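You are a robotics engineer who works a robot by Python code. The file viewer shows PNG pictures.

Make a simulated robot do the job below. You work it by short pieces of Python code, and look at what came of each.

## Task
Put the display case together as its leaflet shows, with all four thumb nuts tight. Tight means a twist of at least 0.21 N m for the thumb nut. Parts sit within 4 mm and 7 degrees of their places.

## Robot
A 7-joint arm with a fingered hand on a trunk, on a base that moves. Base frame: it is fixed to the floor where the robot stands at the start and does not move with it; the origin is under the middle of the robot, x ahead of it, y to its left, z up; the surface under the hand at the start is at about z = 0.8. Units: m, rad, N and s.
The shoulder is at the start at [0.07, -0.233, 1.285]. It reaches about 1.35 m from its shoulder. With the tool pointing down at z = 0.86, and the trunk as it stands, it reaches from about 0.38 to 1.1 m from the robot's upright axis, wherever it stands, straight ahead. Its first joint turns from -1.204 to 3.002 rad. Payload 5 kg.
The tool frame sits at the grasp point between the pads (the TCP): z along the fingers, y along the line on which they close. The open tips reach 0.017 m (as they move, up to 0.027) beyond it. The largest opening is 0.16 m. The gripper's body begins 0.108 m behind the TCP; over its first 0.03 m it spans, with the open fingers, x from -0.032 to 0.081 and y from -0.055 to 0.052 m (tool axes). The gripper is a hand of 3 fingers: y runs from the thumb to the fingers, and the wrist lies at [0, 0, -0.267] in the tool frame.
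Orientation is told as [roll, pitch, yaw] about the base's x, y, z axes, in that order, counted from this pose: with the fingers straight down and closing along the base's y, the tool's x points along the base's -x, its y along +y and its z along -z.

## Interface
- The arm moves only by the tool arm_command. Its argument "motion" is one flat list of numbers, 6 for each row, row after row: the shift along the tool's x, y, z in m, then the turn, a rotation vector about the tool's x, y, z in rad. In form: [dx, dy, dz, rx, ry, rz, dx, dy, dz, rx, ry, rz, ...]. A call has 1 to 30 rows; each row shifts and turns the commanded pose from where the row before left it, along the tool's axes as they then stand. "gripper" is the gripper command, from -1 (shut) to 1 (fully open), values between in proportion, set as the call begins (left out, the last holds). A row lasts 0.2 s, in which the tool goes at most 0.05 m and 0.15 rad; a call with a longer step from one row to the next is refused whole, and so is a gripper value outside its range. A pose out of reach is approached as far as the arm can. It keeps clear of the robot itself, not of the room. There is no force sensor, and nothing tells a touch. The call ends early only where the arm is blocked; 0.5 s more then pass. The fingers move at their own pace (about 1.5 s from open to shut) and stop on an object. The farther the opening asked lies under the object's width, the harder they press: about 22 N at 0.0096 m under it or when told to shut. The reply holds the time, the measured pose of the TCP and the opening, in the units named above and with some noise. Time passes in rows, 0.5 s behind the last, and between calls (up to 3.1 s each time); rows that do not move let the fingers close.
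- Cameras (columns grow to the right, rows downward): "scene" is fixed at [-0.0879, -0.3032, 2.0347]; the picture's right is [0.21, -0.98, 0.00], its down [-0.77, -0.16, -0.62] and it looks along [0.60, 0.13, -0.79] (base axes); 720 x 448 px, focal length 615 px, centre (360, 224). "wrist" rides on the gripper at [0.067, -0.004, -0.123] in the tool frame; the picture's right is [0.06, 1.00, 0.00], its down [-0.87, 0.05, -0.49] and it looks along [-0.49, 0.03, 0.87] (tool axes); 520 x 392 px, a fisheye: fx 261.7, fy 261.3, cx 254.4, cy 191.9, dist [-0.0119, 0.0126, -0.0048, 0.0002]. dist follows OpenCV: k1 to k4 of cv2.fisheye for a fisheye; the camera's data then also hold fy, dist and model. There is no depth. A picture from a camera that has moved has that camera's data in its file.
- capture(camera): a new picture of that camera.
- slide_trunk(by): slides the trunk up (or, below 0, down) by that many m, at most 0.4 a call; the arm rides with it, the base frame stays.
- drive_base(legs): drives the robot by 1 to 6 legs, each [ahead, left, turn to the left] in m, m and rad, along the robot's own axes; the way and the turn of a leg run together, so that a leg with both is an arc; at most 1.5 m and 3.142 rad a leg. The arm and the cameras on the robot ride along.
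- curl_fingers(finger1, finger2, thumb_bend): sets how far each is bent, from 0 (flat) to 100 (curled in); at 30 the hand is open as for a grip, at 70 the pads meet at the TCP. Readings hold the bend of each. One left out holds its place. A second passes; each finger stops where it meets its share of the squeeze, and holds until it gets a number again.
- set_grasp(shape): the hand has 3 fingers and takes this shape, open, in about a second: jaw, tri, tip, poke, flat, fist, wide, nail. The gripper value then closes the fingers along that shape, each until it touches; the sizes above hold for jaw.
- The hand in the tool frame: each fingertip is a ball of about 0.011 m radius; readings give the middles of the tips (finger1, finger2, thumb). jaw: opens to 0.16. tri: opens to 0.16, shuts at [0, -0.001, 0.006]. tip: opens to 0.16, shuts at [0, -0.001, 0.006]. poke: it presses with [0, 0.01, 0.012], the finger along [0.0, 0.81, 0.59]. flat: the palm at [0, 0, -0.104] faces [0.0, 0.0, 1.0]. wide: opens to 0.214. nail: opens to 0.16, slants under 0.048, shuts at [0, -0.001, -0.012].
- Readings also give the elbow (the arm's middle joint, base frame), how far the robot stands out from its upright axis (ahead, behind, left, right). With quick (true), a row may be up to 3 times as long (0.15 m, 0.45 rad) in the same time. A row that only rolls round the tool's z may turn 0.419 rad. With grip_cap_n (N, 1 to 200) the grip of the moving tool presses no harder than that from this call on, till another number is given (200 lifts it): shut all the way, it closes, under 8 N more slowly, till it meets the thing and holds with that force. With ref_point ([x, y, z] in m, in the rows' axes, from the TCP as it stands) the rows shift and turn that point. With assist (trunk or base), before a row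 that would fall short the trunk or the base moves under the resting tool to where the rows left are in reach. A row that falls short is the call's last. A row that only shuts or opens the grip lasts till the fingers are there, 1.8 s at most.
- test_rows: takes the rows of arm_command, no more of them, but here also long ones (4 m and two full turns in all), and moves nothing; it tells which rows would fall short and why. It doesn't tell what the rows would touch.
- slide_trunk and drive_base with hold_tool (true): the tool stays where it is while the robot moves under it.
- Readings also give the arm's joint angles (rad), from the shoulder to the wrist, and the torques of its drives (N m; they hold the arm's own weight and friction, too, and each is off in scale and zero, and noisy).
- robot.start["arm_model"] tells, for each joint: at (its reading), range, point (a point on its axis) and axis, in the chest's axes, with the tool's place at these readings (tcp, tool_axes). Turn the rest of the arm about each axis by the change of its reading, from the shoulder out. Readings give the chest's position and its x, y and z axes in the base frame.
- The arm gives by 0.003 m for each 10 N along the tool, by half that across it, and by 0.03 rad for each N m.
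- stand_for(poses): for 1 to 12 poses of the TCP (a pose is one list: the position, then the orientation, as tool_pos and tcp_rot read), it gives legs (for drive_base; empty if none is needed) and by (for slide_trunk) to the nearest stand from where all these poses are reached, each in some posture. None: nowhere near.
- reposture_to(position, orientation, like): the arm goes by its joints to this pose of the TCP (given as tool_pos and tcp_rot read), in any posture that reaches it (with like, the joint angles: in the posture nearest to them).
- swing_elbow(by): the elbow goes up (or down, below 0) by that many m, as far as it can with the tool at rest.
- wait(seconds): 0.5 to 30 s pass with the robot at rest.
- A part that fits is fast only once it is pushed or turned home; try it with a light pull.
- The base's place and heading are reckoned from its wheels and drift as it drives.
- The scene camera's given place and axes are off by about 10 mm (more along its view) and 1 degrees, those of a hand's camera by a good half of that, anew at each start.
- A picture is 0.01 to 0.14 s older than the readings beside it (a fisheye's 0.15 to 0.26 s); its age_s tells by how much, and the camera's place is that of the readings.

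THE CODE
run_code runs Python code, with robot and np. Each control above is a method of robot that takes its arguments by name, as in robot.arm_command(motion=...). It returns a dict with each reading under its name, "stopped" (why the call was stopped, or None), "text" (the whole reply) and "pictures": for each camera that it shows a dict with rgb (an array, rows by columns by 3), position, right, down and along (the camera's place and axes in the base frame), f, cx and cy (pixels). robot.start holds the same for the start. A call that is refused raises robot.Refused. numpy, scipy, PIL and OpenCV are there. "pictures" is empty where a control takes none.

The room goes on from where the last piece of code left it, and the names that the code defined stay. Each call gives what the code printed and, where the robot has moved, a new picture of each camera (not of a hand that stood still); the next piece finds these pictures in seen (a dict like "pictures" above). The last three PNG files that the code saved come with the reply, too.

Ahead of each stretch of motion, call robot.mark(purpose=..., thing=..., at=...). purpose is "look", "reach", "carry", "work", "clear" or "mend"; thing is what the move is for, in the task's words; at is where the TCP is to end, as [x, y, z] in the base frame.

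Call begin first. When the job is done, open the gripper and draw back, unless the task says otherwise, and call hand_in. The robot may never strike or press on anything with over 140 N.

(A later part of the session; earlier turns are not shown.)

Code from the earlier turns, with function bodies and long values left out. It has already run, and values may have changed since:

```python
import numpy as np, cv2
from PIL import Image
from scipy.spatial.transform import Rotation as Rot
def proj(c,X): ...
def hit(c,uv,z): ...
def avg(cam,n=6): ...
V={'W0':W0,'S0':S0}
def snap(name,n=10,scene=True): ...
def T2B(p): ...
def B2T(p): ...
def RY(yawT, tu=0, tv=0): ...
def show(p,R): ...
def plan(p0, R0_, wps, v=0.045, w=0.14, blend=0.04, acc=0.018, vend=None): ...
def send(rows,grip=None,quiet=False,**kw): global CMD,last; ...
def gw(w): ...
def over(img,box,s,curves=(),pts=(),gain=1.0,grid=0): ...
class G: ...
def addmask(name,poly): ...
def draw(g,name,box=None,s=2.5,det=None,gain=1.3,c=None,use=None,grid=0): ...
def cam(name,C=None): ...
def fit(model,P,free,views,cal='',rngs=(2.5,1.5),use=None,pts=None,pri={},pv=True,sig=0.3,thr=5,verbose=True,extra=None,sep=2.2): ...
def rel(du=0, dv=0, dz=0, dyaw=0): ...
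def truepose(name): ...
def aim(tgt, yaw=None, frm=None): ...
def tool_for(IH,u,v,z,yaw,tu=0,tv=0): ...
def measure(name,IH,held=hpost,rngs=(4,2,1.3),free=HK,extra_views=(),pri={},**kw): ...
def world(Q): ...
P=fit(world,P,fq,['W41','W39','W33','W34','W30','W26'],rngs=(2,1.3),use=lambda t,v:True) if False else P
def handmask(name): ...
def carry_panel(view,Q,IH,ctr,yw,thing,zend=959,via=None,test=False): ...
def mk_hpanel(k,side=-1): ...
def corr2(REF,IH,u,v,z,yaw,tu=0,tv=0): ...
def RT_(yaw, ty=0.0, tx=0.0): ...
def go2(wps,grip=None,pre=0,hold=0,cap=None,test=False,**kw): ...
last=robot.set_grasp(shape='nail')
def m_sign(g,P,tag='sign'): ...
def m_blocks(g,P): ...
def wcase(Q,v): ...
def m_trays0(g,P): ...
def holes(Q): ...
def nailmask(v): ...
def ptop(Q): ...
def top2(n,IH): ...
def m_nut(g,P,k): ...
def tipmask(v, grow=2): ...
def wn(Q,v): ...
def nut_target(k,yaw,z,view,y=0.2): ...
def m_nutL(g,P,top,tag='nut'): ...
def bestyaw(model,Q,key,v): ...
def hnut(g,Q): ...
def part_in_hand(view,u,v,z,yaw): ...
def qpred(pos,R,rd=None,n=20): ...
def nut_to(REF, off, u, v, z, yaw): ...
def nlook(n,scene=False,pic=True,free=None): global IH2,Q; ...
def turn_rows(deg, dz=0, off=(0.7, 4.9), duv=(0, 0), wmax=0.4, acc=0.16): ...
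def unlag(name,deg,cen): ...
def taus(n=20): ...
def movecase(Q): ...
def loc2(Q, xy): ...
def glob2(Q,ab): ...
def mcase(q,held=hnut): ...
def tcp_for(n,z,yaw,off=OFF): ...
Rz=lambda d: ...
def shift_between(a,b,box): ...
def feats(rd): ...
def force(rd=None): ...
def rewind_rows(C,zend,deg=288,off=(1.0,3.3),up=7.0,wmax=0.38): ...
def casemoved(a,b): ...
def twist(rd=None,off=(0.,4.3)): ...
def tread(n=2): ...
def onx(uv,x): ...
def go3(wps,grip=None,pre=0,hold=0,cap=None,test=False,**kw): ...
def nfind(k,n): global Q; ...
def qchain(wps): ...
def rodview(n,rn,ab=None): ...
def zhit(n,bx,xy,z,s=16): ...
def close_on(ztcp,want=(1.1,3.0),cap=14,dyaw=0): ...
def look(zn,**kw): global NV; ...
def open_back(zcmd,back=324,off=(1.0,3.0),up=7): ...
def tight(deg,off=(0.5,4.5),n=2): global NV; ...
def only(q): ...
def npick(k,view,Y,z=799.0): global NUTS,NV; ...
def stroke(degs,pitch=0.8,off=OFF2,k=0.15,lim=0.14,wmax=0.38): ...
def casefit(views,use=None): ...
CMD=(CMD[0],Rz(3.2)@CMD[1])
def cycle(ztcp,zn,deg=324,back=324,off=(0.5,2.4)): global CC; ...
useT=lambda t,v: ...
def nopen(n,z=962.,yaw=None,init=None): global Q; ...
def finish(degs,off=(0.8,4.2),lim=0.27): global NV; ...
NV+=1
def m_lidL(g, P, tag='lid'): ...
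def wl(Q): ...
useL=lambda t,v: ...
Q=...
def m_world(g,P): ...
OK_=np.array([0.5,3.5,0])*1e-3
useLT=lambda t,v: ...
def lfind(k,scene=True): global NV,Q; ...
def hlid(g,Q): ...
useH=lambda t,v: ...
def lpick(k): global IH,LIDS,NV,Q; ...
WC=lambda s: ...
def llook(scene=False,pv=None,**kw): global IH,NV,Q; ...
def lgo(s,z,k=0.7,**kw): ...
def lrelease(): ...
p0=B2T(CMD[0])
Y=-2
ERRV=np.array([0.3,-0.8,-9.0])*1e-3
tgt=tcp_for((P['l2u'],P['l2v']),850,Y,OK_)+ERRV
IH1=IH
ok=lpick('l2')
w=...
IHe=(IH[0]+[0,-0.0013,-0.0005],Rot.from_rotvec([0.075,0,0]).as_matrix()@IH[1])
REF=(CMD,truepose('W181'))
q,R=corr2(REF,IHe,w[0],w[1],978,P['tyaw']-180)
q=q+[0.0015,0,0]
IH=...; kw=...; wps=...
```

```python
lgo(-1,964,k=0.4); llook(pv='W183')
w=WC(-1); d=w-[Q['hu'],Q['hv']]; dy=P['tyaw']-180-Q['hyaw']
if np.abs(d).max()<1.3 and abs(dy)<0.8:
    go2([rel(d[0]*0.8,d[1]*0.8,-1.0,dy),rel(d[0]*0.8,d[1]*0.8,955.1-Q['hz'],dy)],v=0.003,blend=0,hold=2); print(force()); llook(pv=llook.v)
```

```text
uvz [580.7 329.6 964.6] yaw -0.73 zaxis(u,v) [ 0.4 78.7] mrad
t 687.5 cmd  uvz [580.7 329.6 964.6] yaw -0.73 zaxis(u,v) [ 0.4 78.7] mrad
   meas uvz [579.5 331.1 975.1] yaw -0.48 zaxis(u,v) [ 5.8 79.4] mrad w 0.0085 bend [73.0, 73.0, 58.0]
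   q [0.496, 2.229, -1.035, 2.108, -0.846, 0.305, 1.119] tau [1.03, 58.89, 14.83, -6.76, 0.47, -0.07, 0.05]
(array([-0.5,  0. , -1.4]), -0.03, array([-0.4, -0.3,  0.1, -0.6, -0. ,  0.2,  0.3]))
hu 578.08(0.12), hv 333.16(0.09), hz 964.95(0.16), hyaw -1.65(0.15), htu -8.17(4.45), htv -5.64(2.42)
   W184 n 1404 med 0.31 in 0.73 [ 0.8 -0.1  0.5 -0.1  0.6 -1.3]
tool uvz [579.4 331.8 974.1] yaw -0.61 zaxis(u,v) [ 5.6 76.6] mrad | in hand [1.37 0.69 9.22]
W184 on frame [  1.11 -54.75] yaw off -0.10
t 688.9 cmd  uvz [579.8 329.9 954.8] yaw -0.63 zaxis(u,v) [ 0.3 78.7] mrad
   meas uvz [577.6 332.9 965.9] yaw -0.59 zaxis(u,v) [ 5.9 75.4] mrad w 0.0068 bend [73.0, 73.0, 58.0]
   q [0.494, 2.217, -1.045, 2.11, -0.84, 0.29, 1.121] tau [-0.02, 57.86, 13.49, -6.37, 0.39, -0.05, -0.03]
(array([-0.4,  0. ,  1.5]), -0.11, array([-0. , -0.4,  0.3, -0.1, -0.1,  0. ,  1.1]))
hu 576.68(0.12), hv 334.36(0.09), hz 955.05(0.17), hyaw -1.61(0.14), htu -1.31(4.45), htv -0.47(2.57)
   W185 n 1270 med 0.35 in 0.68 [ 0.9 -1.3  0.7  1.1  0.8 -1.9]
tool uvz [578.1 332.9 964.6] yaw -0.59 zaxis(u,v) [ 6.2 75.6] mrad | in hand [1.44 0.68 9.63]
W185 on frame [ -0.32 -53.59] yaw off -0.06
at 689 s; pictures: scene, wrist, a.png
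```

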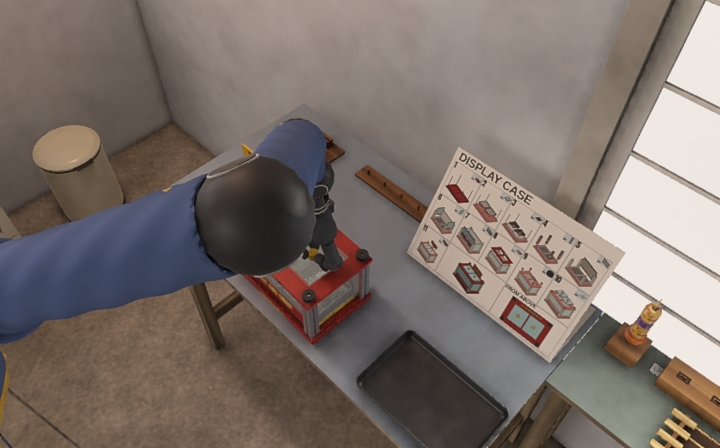

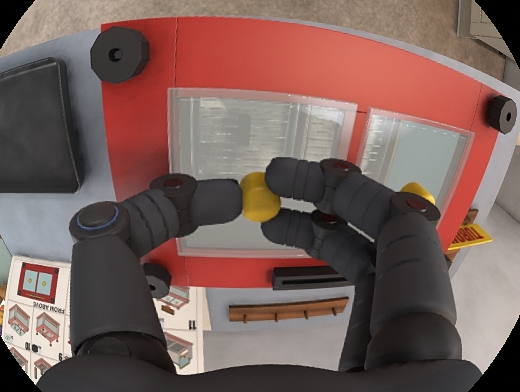

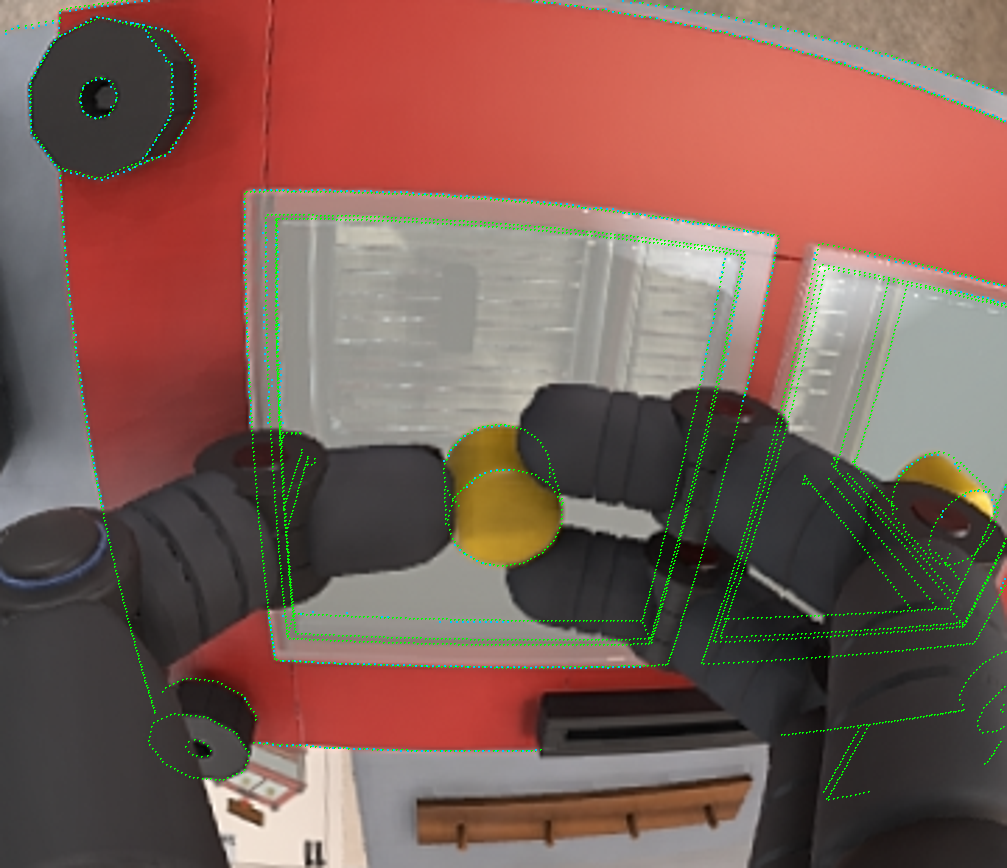

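```python
import inspect
print(CMD, NV)
print({k:(round(float(v),2) if np.isscalar(v) else v) for k,v in P.items()})
print(Q)
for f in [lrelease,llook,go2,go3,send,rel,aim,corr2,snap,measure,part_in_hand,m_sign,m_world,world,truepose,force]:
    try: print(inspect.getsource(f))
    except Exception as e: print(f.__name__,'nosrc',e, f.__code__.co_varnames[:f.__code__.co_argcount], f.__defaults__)
```

```text
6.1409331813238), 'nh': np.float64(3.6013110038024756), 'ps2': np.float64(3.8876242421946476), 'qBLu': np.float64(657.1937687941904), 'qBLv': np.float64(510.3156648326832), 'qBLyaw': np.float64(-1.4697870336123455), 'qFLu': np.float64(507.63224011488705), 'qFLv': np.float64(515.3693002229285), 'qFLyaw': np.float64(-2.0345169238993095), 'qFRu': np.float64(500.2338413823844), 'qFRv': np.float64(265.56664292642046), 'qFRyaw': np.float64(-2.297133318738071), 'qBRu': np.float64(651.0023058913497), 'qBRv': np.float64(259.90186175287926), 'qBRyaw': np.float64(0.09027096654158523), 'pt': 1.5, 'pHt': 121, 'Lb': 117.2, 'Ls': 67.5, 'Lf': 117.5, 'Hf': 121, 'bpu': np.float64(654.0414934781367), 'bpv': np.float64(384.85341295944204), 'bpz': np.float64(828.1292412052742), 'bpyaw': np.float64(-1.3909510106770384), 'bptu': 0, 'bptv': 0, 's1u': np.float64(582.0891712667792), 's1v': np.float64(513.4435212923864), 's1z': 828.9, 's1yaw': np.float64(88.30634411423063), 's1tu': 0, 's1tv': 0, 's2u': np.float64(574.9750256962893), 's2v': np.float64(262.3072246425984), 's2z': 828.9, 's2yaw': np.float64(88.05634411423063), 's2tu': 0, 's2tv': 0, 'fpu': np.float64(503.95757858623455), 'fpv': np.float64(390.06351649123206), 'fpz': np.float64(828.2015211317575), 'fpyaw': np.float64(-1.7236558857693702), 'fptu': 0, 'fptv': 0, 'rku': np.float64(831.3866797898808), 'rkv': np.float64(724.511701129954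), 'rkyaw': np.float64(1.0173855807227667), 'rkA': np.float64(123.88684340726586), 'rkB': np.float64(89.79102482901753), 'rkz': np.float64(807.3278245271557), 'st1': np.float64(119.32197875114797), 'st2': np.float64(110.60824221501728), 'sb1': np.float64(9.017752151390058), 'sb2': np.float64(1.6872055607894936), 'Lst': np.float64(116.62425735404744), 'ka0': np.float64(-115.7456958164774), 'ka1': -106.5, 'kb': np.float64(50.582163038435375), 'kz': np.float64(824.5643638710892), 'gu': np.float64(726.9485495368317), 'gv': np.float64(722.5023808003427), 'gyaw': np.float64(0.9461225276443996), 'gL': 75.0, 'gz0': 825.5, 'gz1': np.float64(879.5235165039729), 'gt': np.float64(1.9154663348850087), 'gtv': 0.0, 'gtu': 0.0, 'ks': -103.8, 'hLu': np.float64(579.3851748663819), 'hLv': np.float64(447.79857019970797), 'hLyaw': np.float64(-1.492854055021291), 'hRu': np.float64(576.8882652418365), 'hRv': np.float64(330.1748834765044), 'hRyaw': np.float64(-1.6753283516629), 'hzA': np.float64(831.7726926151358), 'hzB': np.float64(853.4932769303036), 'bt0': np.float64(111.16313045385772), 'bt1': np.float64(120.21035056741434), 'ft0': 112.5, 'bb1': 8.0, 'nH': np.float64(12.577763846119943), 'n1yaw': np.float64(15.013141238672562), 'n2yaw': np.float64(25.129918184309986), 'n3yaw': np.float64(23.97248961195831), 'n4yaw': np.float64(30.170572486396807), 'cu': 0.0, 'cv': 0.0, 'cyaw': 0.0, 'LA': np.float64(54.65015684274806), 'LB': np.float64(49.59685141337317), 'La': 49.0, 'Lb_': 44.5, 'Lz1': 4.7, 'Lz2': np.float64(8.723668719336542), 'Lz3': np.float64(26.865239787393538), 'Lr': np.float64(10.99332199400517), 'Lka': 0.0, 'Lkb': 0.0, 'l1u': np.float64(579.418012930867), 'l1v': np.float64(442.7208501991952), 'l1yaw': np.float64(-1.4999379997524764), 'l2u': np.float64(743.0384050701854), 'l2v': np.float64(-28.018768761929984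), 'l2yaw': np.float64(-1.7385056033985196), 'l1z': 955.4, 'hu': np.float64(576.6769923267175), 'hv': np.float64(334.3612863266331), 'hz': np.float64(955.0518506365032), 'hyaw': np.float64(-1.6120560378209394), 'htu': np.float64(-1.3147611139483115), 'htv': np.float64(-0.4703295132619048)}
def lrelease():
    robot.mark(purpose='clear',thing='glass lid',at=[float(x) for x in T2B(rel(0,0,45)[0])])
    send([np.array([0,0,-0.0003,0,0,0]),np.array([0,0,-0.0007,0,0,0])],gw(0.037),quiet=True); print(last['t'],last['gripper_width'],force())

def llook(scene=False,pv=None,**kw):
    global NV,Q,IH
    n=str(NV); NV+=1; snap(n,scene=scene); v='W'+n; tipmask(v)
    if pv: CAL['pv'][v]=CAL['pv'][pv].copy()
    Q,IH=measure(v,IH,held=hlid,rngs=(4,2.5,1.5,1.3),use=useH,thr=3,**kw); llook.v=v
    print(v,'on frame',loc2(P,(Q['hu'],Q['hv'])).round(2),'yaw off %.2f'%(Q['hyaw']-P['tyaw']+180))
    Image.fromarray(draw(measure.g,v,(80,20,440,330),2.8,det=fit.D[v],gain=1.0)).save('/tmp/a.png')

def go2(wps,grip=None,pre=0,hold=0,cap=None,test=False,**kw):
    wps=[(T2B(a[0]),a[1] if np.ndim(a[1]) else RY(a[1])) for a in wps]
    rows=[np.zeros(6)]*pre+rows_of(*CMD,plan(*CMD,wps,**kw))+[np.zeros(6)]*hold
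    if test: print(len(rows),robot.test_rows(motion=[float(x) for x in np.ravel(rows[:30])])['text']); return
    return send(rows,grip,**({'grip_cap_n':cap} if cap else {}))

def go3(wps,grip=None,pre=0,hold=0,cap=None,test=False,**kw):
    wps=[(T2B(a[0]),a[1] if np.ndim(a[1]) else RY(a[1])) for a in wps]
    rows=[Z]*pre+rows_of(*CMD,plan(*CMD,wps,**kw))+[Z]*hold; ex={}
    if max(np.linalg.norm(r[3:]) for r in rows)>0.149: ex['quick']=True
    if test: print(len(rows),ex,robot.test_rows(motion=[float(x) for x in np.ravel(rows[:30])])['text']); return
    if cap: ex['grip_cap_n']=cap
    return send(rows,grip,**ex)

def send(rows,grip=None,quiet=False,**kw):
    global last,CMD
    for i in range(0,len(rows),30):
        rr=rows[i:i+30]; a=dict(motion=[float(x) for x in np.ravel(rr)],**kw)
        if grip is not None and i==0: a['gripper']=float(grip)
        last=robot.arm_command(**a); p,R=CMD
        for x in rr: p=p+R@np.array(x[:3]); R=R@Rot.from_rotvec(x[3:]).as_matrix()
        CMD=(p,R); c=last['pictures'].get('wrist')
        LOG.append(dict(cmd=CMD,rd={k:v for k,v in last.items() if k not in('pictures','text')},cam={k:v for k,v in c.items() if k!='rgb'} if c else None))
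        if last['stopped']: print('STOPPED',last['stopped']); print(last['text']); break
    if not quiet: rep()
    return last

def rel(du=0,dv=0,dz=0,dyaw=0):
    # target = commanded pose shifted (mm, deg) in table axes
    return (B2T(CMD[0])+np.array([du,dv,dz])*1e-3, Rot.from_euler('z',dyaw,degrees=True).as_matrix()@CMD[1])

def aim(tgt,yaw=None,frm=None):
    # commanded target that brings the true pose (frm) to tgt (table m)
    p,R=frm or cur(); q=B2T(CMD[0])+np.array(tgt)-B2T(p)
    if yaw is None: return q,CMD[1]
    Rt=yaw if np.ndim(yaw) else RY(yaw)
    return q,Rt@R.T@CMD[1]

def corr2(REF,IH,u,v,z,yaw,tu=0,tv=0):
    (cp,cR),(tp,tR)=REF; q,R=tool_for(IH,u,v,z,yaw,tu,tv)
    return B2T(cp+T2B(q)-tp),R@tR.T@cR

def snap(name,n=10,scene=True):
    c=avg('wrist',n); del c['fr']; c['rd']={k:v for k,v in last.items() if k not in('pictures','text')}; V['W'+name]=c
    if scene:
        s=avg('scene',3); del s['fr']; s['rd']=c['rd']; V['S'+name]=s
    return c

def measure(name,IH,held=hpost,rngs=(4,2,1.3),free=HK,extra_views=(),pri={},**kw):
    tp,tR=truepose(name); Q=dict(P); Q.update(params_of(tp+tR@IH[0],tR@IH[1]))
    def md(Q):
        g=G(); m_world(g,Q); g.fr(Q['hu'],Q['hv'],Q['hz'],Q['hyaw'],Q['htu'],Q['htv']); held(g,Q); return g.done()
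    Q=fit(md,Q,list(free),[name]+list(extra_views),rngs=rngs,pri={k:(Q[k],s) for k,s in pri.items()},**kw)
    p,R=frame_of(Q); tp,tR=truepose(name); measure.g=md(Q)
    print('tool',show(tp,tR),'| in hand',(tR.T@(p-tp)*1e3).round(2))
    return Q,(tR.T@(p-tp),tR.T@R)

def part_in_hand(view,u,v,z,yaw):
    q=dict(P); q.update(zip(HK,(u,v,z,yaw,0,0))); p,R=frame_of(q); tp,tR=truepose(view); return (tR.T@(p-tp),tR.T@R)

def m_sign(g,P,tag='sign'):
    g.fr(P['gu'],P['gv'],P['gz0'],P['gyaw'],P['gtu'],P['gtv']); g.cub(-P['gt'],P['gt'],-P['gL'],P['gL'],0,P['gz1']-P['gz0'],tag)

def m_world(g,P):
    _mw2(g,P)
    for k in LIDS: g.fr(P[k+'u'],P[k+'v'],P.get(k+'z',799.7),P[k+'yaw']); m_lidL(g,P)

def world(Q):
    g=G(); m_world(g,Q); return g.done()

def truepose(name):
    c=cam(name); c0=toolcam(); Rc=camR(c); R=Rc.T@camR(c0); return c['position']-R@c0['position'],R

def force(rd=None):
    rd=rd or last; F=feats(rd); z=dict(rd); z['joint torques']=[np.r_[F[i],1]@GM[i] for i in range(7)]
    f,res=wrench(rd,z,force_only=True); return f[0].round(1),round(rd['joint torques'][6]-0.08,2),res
at 689 s; pictures: none, as the robot has not moved
```

```python
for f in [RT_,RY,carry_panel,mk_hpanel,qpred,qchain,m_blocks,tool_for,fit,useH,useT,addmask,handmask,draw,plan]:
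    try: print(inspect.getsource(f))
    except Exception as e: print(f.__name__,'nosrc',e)
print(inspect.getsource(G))
print(B2T(np.array([-0.0879,-0.3032,2.0347])))
```

```text
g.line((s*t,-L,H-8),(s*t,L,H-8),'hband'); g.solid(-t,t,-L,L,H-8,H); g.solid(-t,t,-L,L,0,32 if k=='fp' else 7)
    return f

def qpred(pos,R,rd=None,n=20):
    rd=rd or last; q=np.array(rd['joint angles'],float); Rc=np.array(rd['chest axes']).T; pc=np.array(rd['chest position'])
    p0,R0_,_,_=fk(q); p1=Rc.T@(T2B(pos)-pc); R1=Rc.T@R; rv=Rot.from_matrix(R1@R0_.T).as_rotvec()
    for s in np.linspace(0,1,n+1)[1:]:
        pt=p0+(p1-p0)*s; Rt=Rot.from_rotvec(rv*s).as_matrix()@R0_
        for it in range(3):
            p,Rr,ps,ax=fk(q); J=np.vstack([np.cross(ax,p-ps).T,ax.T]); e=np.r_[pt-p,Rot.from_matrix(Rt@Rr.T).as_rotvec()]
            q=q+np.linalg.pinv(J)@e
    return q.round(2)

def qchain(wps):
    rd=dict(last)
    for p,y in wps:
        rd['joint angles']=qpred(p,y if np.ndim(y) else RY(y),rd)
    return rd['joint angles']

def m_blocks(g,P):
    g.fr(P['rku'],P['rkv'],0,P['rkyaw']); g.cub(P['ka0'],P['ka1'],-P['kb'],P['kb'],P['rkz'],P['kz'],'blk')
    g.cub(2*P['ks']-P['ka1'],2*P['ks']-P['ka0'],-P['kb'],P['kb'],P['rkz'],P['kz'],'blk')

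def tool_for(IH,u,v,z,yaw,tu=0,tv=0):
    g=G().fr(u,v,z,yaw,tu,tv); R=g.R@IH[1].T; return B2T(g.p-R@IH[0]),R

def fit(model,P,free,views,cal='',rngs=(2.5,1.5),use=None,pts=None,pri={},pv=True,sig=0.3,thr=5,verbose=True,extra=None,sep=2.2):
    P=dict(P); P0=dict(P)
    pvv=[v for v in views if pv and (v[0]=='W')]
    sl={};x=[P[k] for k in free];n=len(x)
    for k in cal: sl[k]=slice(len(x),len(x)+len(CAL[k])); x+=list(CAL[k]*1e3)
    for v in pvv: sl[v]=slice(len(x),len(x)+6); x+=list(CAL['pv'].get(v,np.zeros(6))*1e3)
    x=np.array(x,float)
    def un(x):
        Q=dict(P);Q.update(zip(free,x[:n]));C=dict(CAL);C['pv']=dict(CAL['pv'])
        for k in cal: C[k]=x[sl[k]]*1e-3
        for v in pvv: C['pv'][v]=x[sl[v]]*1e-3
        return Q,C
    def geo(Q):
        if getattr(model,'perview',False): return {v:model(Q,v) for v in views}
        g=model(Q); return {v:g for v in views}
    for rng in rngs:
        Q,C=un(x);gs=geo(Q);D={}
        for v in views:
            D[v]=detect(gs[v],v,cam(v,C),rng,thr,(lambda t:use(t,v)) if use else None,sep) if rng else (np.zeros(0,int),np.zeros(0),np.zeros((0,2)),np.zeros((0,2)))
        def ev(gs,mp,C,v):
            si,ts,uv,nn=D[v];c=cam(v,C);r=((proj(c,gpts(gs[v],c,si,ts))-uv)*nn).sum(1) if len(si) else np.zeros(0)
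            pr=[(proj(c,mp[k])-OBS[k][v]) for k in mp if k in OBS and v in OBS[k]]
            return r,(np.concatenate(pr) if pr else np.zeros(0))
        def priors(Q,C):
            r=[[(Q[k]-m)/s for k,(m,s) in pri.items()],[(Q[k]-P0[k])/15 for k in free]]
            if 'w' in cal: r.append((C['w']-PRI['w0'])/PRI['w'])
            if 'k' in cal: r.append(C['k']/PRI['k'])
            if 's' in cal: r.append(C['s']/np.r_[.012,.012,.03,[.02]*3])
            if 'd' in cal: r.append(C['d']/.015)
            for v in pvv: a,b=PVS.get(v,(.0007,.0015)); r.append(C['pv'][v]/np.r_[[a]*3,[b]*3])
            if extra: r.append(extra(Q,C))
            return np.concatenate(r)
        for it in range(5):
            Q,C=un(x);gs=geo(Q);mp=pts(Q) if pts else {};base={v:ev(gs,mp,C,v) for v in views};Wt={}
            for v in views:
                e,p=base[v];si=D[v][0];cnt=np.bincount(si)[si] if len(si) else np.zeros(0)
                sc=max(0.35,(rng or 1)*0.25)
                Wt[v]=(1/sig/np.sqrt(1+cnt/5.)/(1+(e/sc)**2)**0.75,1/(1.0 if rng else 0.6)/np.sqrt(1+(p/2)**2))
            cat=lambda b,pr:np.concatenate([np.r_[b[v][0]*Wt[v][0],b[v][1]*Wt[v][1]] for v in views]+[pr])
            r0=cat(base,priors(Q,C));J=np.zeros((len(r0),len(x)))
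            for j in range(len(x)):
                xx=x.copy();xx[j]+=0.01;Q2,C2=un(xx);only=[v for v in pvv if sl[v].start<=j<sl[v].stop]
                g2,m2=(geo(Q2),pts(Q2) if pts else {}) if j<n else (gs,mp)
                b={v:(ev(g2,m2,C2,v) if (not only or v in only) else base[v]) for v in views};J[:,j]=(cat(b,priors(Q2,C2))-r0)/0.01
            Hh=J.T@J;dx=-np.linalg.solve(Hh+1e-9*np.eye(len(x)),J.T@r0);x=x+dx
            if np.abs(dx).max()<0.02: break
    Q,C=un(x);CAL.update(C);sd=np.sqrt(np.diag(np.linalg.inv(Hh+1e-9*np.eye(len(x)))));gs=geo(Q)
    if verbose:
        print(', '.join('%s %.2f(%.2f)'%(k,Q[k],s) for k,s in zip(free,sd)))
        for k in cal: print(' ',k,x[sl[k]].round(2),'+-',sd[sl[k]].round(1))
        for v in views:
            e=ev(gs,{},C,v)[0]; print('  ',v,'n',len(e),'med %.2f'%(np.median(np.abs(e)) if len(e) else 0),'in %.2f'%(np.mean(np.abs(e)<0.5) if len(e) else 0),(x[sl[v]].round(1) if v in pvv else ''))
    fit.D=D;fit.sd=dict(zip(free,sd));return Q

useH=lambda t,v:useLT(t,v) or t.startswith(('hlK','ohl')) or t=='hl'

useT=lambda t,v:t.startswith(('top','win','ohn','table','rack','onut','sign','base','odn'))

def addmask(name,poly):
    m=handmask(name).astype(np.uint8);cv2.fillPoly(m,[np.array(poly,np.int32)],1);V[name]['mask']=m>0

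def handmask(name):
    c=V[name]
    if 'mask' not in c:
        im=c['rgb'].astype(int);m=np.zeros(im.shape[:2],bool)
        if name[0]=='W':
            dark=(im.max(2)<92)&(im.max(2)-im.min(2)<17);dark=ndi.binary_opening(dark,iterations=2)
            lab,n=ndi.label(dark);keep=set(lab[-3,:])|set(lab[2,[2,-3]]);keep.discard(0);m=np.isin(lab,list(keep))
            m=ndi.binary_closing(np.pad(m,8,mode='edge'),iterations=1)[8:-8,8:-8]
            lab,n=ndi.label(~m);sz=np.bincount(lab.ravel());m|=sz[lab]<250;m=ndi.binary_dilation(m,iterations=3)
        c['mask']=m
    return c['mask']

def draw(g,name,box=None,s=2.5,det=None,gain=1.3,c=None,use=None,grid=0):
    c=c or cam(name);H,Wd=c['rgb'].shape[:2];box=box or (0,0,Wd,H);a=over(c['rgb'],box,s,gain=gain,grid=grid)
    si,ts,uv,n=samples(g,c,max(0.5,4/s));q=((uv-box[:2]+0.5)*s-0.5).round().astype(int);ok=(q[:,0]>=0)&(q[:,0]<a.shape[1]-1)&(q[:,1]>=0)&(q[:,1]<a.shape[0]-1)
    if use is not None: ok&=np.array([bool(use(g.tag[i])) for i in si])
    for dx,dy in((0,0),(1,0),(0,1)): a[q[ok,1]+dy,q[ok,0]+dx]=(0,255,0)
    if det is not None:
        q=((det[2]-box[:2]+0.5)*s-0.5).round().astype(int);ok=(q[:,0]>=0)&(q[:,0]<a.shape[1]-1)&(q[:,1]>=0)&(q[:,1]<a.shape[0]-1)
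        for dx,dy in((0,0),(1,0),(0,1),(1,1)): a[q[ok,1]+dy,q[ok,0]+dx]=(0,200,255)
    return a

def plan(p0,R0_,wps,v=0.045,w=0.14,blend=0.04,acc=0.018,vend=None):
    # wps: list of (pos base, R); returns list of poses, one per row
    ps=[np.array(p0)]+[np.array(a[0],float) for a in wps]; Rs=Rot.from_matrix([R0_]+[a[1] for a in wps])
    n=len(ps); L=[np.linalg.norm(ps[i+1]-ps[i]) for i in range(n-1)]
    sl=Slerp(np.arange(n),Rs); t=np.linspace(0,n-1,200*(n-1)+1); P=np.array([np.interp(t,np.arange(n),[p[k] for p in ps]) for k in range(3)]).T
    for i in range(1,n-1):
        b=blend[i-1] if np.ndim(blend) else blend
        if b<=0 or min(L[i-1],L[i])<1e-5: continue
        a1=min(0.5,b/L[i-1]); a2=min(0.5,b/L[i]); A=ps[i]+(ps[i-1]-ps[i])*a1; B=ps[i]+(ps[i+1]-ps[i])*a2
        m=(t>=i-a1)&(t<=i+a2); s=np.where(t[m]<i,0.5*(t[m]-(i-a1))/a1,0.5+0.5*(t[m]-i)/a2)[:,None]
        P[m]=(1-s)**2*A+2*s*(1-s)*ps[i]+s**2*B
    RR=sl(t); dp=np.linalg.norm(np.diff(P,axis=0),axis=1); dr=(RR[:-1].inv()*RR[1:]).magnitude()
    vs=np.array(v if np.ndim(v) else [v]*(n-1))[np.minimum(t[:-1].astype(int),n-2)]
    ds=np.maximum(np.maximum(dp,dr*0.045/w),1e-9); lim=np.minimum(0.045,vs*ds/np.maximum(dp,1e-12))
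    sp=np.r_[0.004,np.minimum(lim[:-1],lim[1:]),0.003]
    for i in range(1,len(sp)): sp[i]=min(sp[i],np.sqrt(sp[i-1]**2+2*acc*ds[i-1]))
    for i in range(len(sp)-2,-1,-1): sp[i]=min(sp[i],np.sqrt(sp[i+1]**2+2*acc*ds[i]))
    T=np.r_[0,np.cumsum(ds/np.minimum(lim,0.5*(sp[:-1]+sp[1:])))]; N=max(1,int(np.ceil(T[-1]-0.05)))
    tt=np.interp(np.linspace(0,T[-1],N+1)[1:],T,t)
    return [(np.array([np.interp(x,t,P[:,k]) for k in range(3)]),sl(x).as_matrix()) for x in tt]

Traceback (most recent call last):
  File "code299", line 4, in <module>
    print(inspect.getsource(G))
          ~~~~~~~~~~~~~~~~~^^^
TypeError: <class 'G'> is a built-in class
at 689 s; pictures: none, as the robot has not moved
```

```python
print(B2T(np.array([-0.0879,-0.3032,2.0347])))
for yw in (91,-89):
    w1=[(np.array([.60,.40,1.03]),yw*0.3),(np.array([.727,.7225,0.95]),yw),(np.array([.727,.7225,0.873]),yw)]
    print(yw,qchain(w1),qchain(w1+[(np.array([.727,.7225,1.05]),yw),(np.array([.649,.386,1.05]),yw-2.5),(np.array([.649,.386,1.02]),yw-2.5)]))
print({k:round(float(v),2) for k,v in P.items() if k[0] in 'tsw' and np.isscalar(v)})
```

```text
[ 0.09404873 -0.30134944  2.0347    ]
91 [-0.85  2.3   0.13  1.61 -0.71  0.42 -0.04] [ 0.17  2.22 -0.72  1.95 -0.88  0.42 -0.38]
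-89 [-0.93  2.15  0.39  1.58 -0.95  0.33  2.98] [ 0.55  1.99 -0.75  1.92 -1.31  0.28  2.66]
{'tu': 578.45, 'tv': 387.92, 'tyaw': 178.45, 'tA': 91.87, 'tB': 141.81, 'tz': 960.11, 'tz0': 950.7, 'wa': 50.1, 'wb0': 8.76, 'wb1': 100.15, 'tabu': 449.67, 'tabv': 872.91, 'tabyaw': 0.9, 's1u': 582.09, 's1v': 513.44, 's1z': 828.9, 's1yaw': 88.31, 's1tu': 0.0, 's1tv': 0.0, 's2u': 574.98, 's2v': 262.31, 's2z': 828.9, 's2yaw': 88.06, 's2tu': 0.0, 's2tv': 0.0, 'st1': 119.32, 'st2': 110.61, 'sb1': 9.02, 'sb2': 1.69}
at 689 s; pictures: none, as the robot has not moved
```

```python
s=avg('scene',3); del s['fr']; s['rd']={k:v for k,v in last.items() if k not in('pictures','text')}; V['Sx']=s
g=world(P)
Image.fromarray(draw(g,'Sx',None,2.0,gain=1.0,use=lambda t:t.startswith(('sign','blk','rack')))).save('/tmp/a.png')
def crop(v,pt,r=60,s=6):
    c=cam(v); uv=proj(c,np.array([T2B(np.array(pt)*1e-3)]))[0]; H,W=c['rgb'].shape[:2]
    x0=int(np.clip(uv[0]-r,0,W-2*r)); y0=int(np.clip(uv[1]-r,0,H-2*r)); return over(c['rgb'],(x0,y0,x0+2*r,y0+2*r),s,gain=1.0)
ims=[crop(v,(649.4,386,972),70,3.5) for v in ['W176','W178','W179','W181','W183','W185']]
Image.fromarray(np.vstack([np.hstack(ims[:3]),np.hstack(ims[3:])])).save('/tmp/b.png')
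for v in ['W176','W178','W179','W181','W183','W185']: print(v,show(*truepose(v)))
```

```text
W176 uvz [578.9 441.1 985.9] yaw -1.84 zaxis(u,v) [-6.7 52.8] mrad
W178 uvz [580.7 441.6 963.9] yaw -0.86 zaxis(u,v) [ 5.6 71.1] mrad
W179 uvz [743.8 -30.  850.7] yaw -1.71 zaxis(u,v) [ 2.1 -0.8] mrad
W181 uvz [744.5 -31.1 809.6] yaw -1.51 zaxis(u,v) [3.7 0.9] mrad
W183 uvz [576.3 331.4 985.1] yaw -1.64 zaxis(u,v) [ 0.9 70.6] mrad
W185 uvz [578.1 332.9 964.6] yaw -0.59 zaxis(u,v) [ 6.2 75.6] mrad
at 689 s; pictures: a.png, b.png
```

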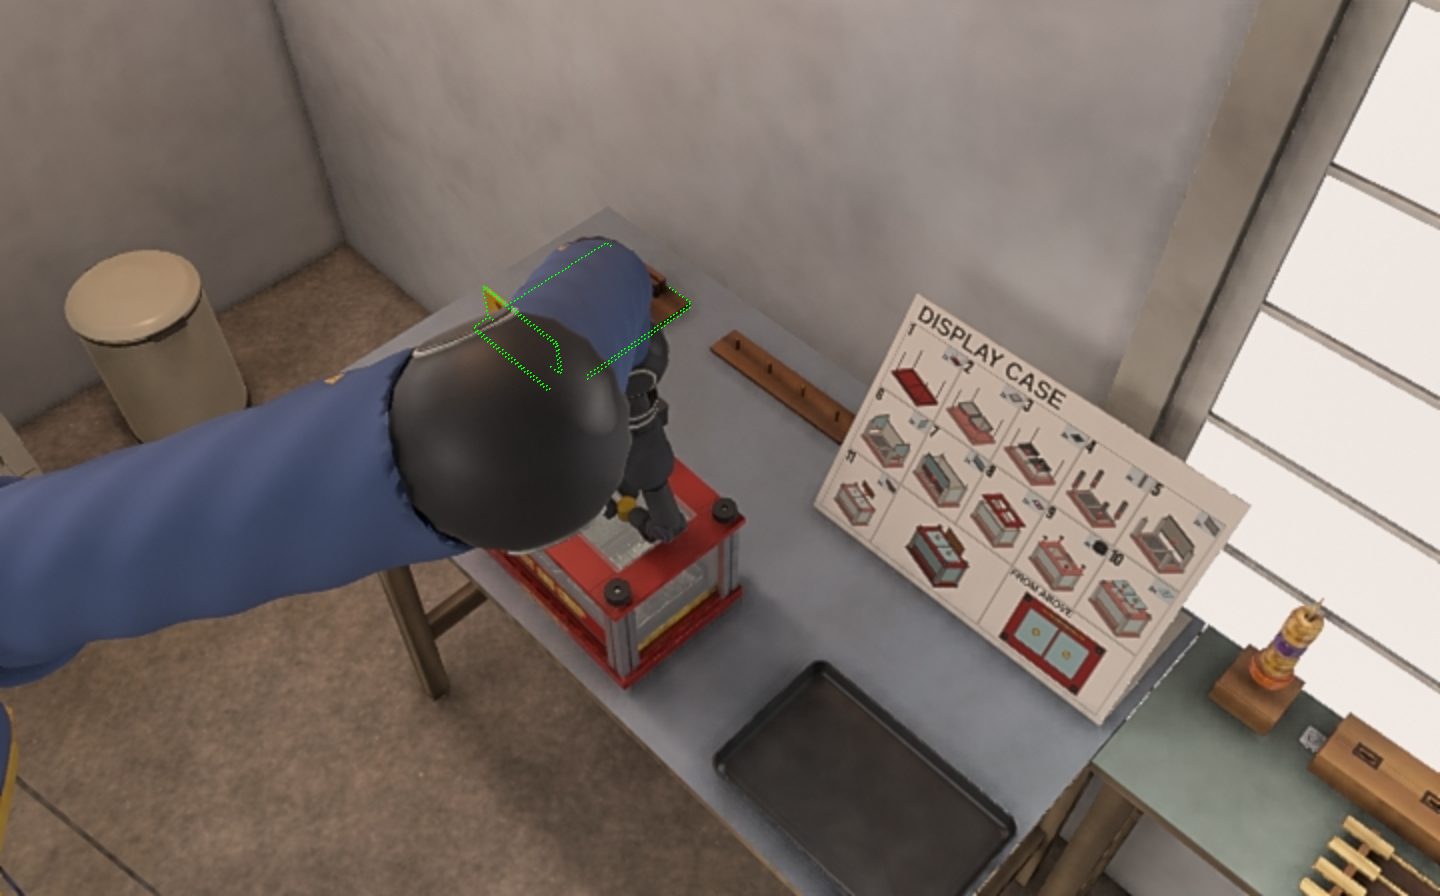

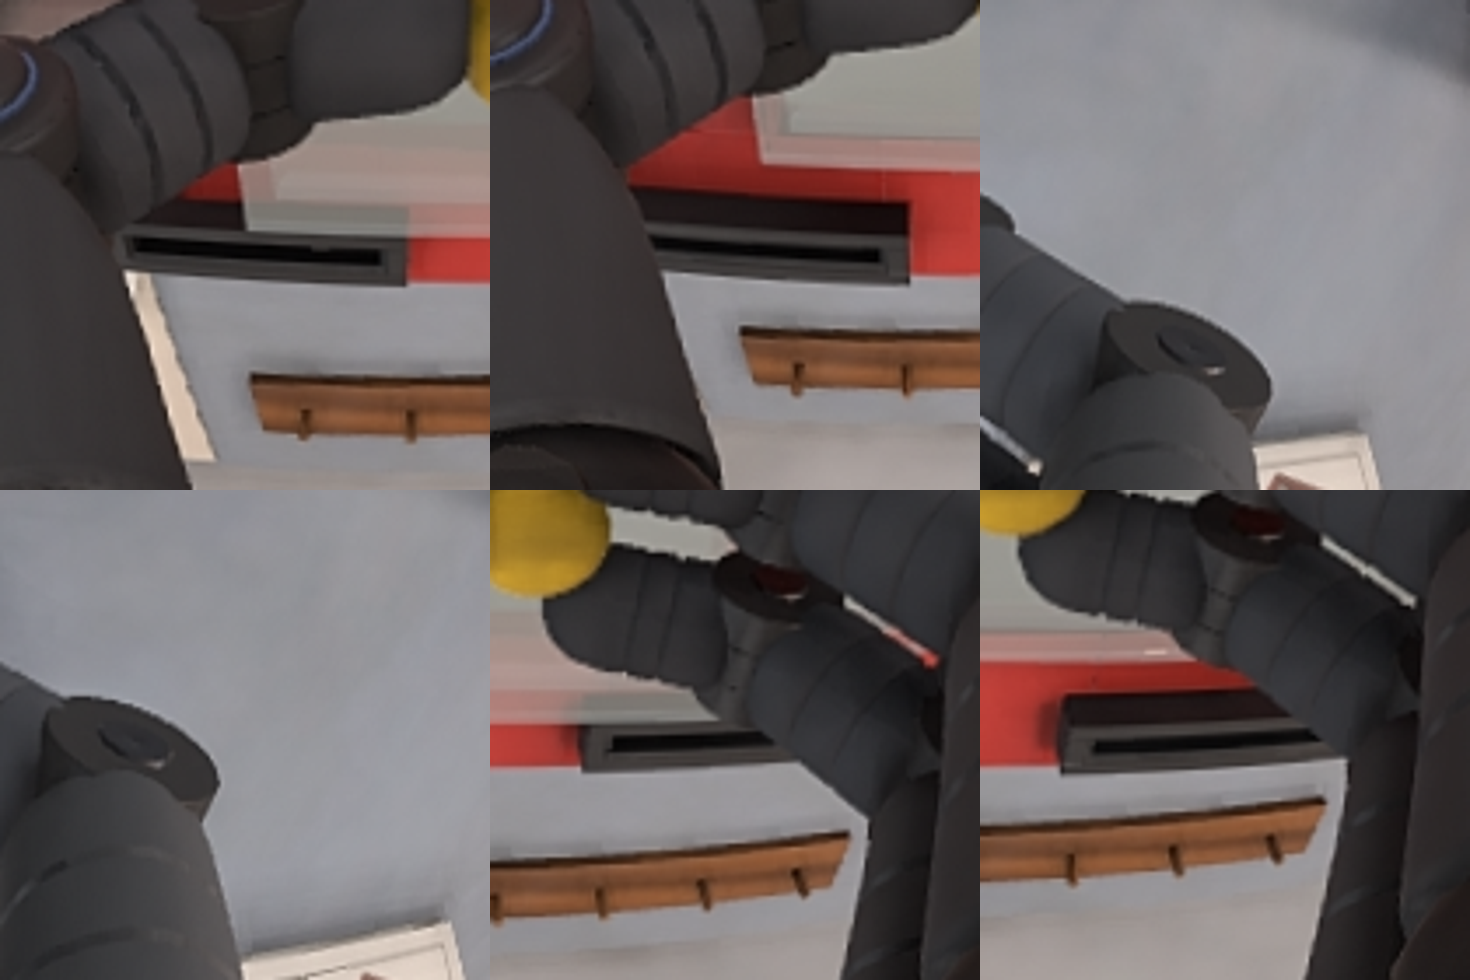

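```python
P.update(l2u=Q['hu'],l2v=Q['hv'],l2yaw=Q['hyaw'],l2z=955.4); LIDS=['l1','l2']
lrelease()
OFF=np.array([1.5,-2.5,-9.5])*1e-3
RS=RT_(90.95,0.07)
wps=[rel(0,0,50),(np.array([.66,.60,1.03])+OFF,RT_(62,0.07)),(np.array([.727,.7225,0.945])+OFF,RS)]
go3(wps+[(np.array([.727,.7225,0.873])+OFF,RS)],test=True,v=[0.025,0.045,0.045,0.03],w=0.2,blend=[0.012,0.06,0.01])
```

```text
691.0 0.0343 (array([ 0.6,  0.3, -1.1]), 0.06, array([-0.4, -0.3,  0.2, -0.3, -0. ,  0.1, -0.6]))
16 {'quick': True} every row is in reach
fingertips at the last pose, as now bent (base frame): [[0.972, 0.205, 0.888], [0.988, 0.23, 0.888], [1.031, 0.186, 0.886]]
at 691 s; pictures: scene, wrist
```

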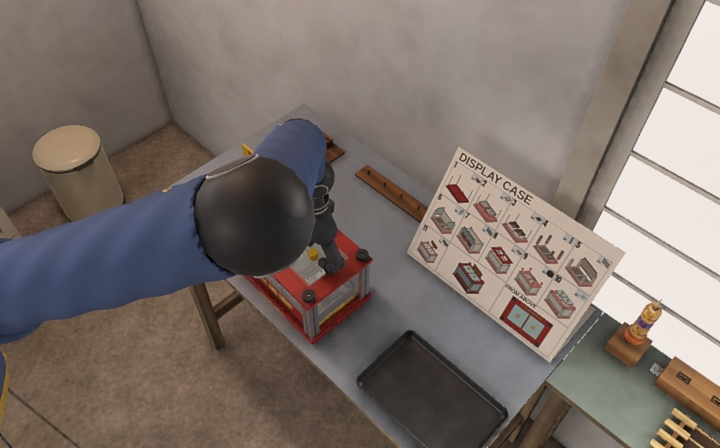

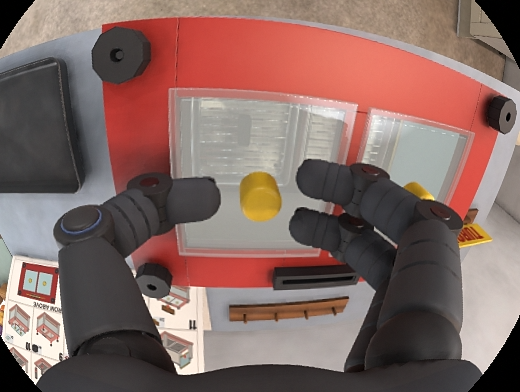

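```python
snap('186',scene=False); NV=187
robot.mark(purpose='reach',thing='sign',at=[float(x) for x in T2B((.727,.7225,0.873))])
go3(wps,hold=0,v=[0.025,0.045,0.045],w=0.2,blend=[0.012,0.06])
r=robot.set_grasp(shape='jaw'); last=r; print(r['text'][:600])
snap('187'); NV=188
g=world(P)
Image.fromarray(draw(g,'W187',None,2.4,gain=1.0,use=lambda t:t.startswith(('sign','blk','rack','table')))).save('/tmp/a.png')
print(show(*truepose('W187')),last['joint angles'])
```

```text
t 695.0 cmd  uvz [728.5 720.  935.5] yaw 90.95 zaxis(u,v) [-69.4  -2.2] mrad
   meas uvz [724.2 722.  947. ] yaw 91.43 zaxis(u,v) [-62.4  -2.4] mrad w 0.0345 bend [65.0, 65.0, 50.0]
   q [-0.724, 2.286, 0.141, 1.614, -0.838, 0.541, -0.105] tau [32.72, 40.68, 12.91, -10.16, -0.03, 0.2, 0.04]
t: 695.9
tool_pos: [1.0024, 0.2023, 0.9468]
tcp_rot: [0.067, 0.001, 1.013]
gripper_width: 0.152
shape: jaw
bend: [31.0, 31.0, 33.0]
fingertips: [[0.0143, 0.0888, 0.0064], [-0.0152, 0.0885, 0.0069], [0.0006, -0.0878, 0.0054]]
joint angles: [-0.724, 2.288, 0.141, 1.614, -0.838, 0.541, -0.105]
joint torques: [33.2, 42.03, 12.7, -10.47, -0.06, 0.11, -0.02]
elbow: [0.65, 0.08, 1.5402]
trunk travel left (down, up): [-0.675, 0.265]
robot x, y, heading: [0.1048, 0.5768, 0.352]
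stands out: [0.788, 0.28, 0.28, 0.751]
chest position: [0.1102, 0.5695, 1.2844]
chest axes: [[0.9392, 0.3433, -0.0039], [-0.34
uvz [723.1 722.2 947.4] yaw 91.31 zaxis(u,v) [-64.5  -2.6] mrad [-0.724, 2.288, 0.141, 1.614, -0.838, 0.541, -0.105]
at 696 s; pictures: scene, wrist, a.png
```

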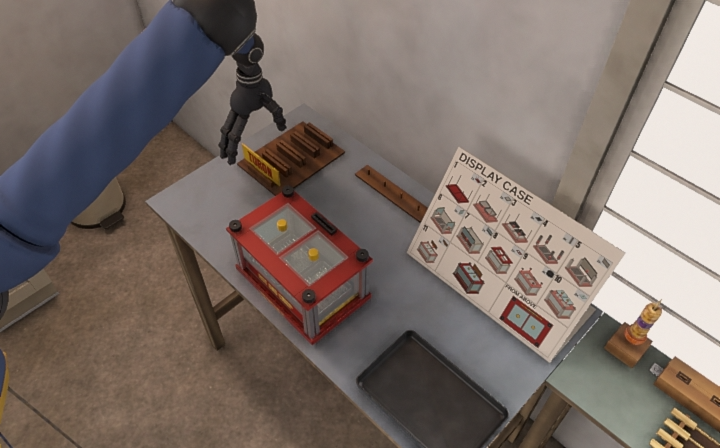

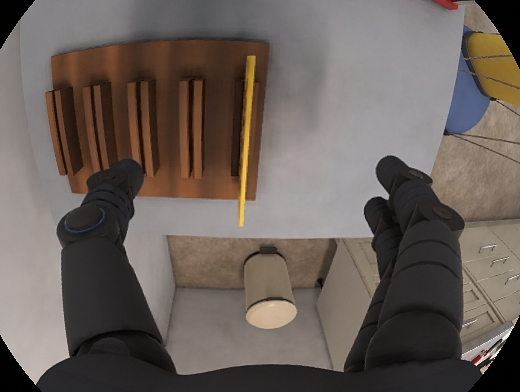

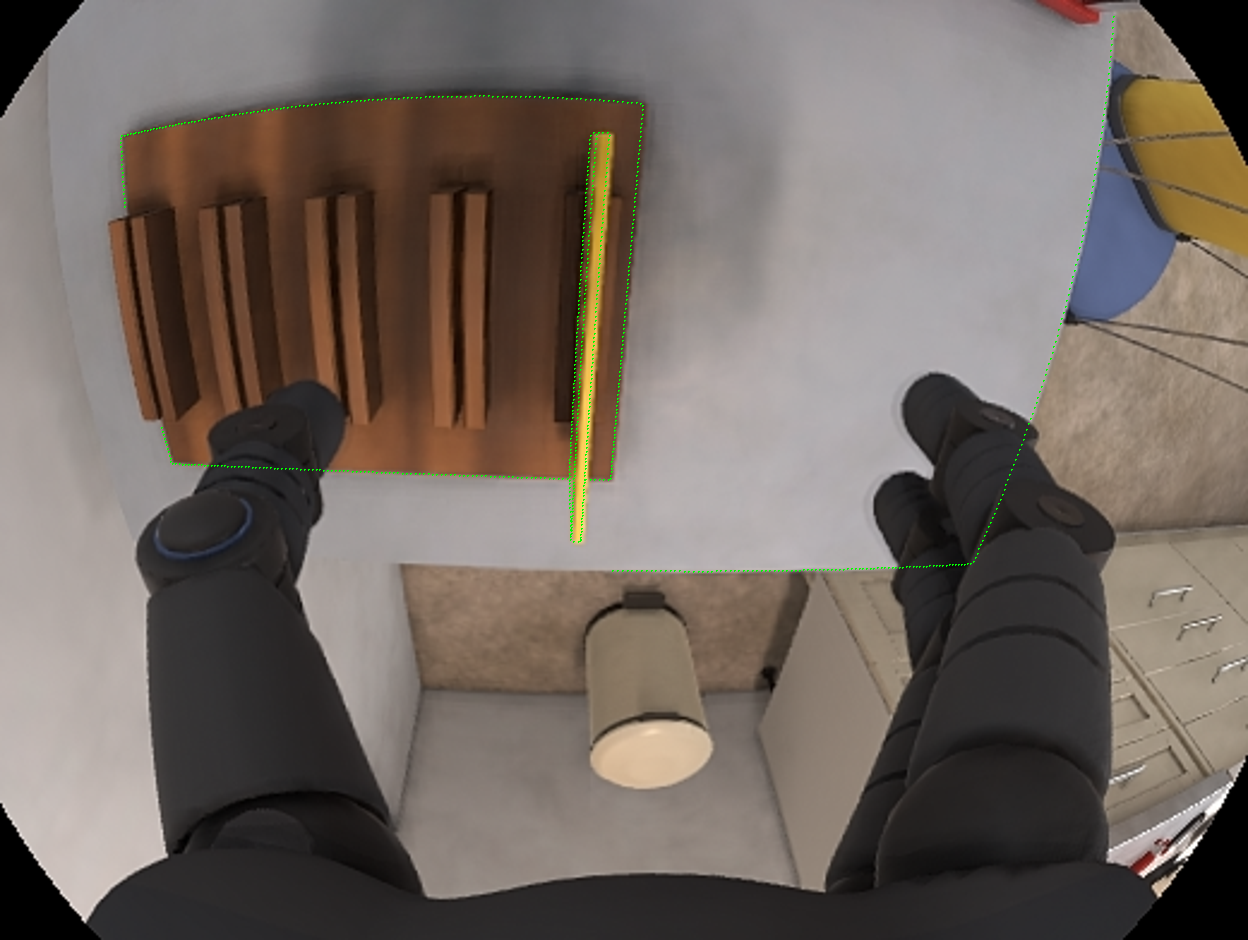

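```python
s=avg('scene',12); V['S187']['rgb']=s['rgb']
a=over(V['S187']['rgb'],(215,115,395,350),5,gain=1.1); Image.fromarray(a).save('/tmp/a.png')
def msg(Q):
    g=G(); m_world(g,Q); return g.done()
Qs=fit(msg,P,['gu','gv','gyaw','gtu','gtv'],['W187','S187'],rngs=(3,2,1.3),use=lambda t,v:t.startswith(('sign','rack','table')),thr=4,pri={'gtu':(0,3),'gtv':(0,20)})
print(show(*truepose('W187')))
Image.fromarray(draw(msg(Qs),'W187',(200,30,300,240),5,det=fit.D['W187'],gain=1.0,use=lambda t:t.startswith(('sign','blk','rack','table')))).save('/tmp/b.png')
```

```text
gu 727.46(0.22), gv 720.53(1.04), gyaw 0.94(0.11), gtu -0.02(2.90), gtv -7.59(3.65)
   W187 n 599 med 0.17 in 0.90 [-1.  -0.4  0.2  0.7 -1.  -1.1]
   S187 n 267 med 0.07 in 0.99 
uvz [724.3 722.  946.9] yaw 91.33 zaxis(u,v) [-63.   -3.2] mrad
at 696 s; pictures: a.png, b.png
```

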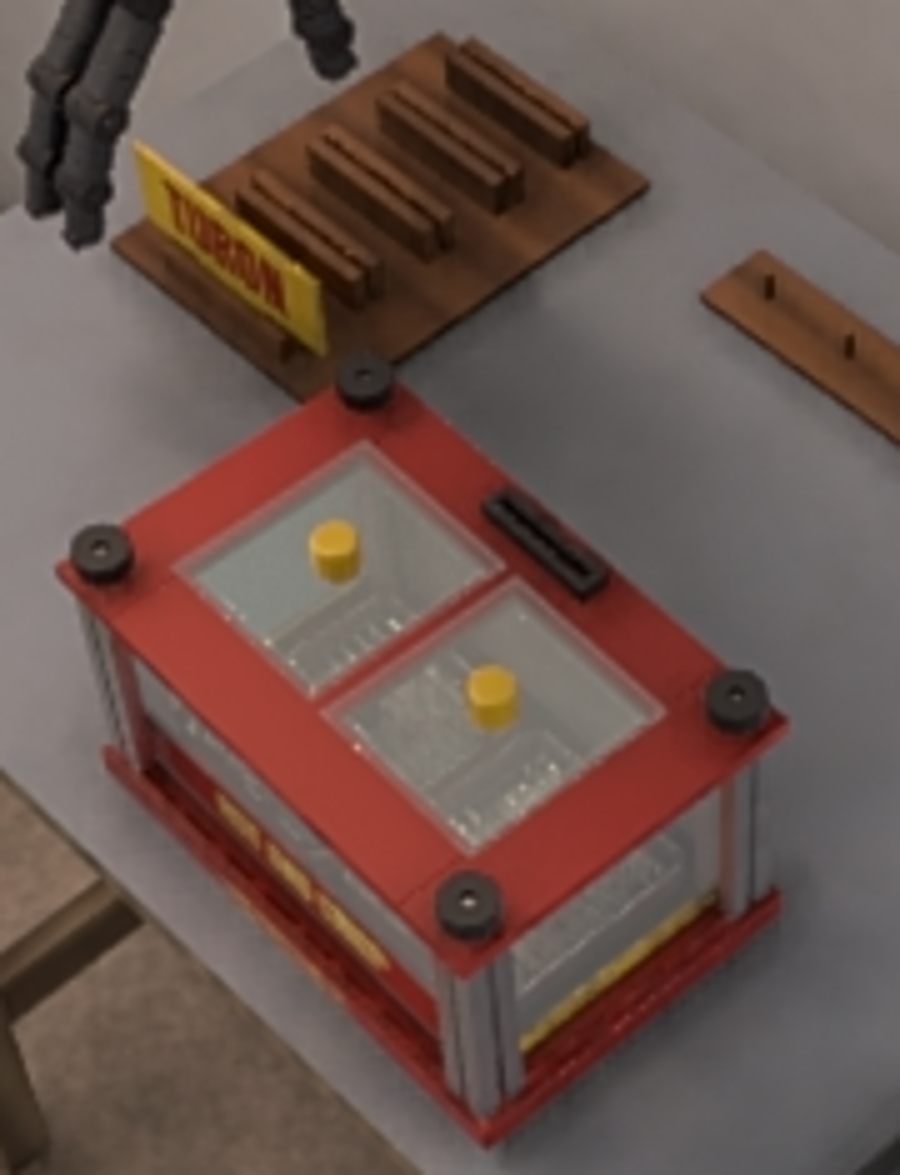

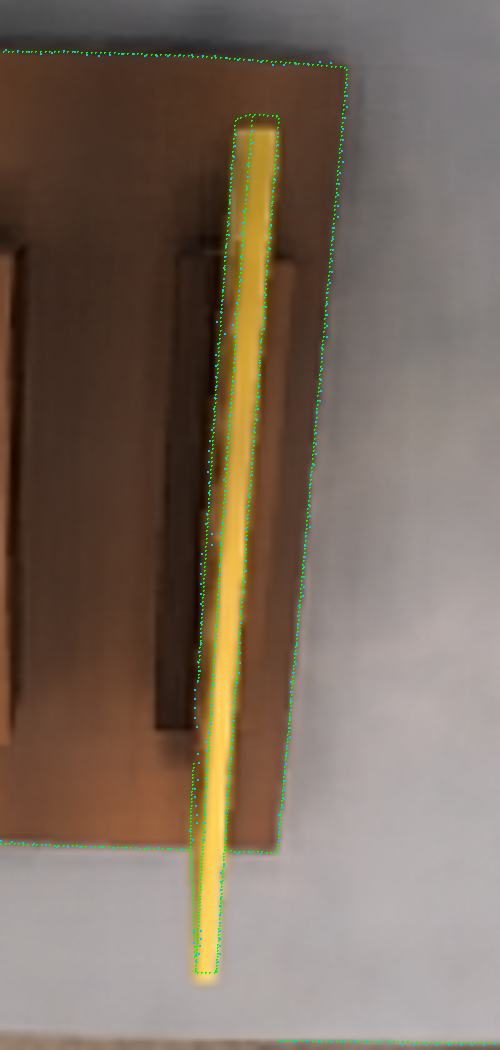

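```python
c=cam('W187'); im=c['rgb'].astype(float); yel=(im[...,0]+im[...,1])/2-im[...,2]
def edge1d(p):
    d=np.abs(np.diff(p)); i=np.argmax(d); lo=max(i-2,0); w=d[lo:i+3]; return (np.arange(lo,lo+len(w))*w).sum()/w.sum()+0.5
y0=50+edge1d(im[50:62,251:255,1].mean(1)); y1=221+edge1d(yel[221:233,240:243].mean(1))
A=B2T(hit(c,(252.5,y0),0.8795))*1e3; B=B2T(hit(c,(241,y1),0.8795))*1e3; print(y0,y1,A,B,(A+B)/2,np.linalg.norm(A-B))
# socket model
P.update(ska=71.,skb=0.,skA=7.5,skB=36.,skz=972.,slA=2.6,slB=28.,scA=4.5,scB=31.,slz=969.)
def m_sock(g,Q):
    g.fr(Q['tu'],Q['tv'],0,Q['tyaw']-180); a,b=Q['ska'],Q['skb']
    g.cub(a-Q['skA'],a+Q['skA'],b-Q['skB'],b+Q['skB'],Q['tz'],Q['skz'],'sock',solid=False)
    g.rect(a-Q['slA'],a+Q['slA'],b-Q['slB'],b+Q['slB'],Q['slz'],'slot')
    g.rect(a-Q['scA'],a+Q['scA'],b-Q['scB'],b+Q['scB'],Q['skz'],'scham')
def msk(Q):
    g=G(); m_world(g,Q); m_sock(g,Q); return g.done()
def cropd(g,v,pt,r=50,s=5,use=None,det=None,gain=1.6):
    c=cam(v); uv=proj(c,np.array([T2B(np.array(pt)*1e-3)]))[0]; H,W=c['rgb'].shape[:2]
    x0=int(np.clip(uv[0]-r,0,W-2*r)); y0=int(np.clip(uv[1]-r*0.5,0,H-r)); return draw(g,v,(x0,y0,x0+2*r,y0+r),s,gain=gain,use=use,det=det)
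g=msk(P); us=lambda t:t.startswith(('sock','slot','scham'))
ims=[cropd(g,v,(649.4,386,970),50,7,us) for v in ['W176','W178','W183','W185','W186','S187']]
Image.fromarray(np.vstack([np.hstack(ims[:2]),np.hstack(ims[2:4]),np.hstack(ims[4:])])).save('/tmp/a.png')
```

```text
55.17631578947368 225.7850940665702 [728.19308614 647.57923163 879.5       ] [725.36978124 797.52954119 879.5       ] [726.78143369 722.55438641 879.5       ] 149.97688617916756
at 696 s; pictures: a.png
```

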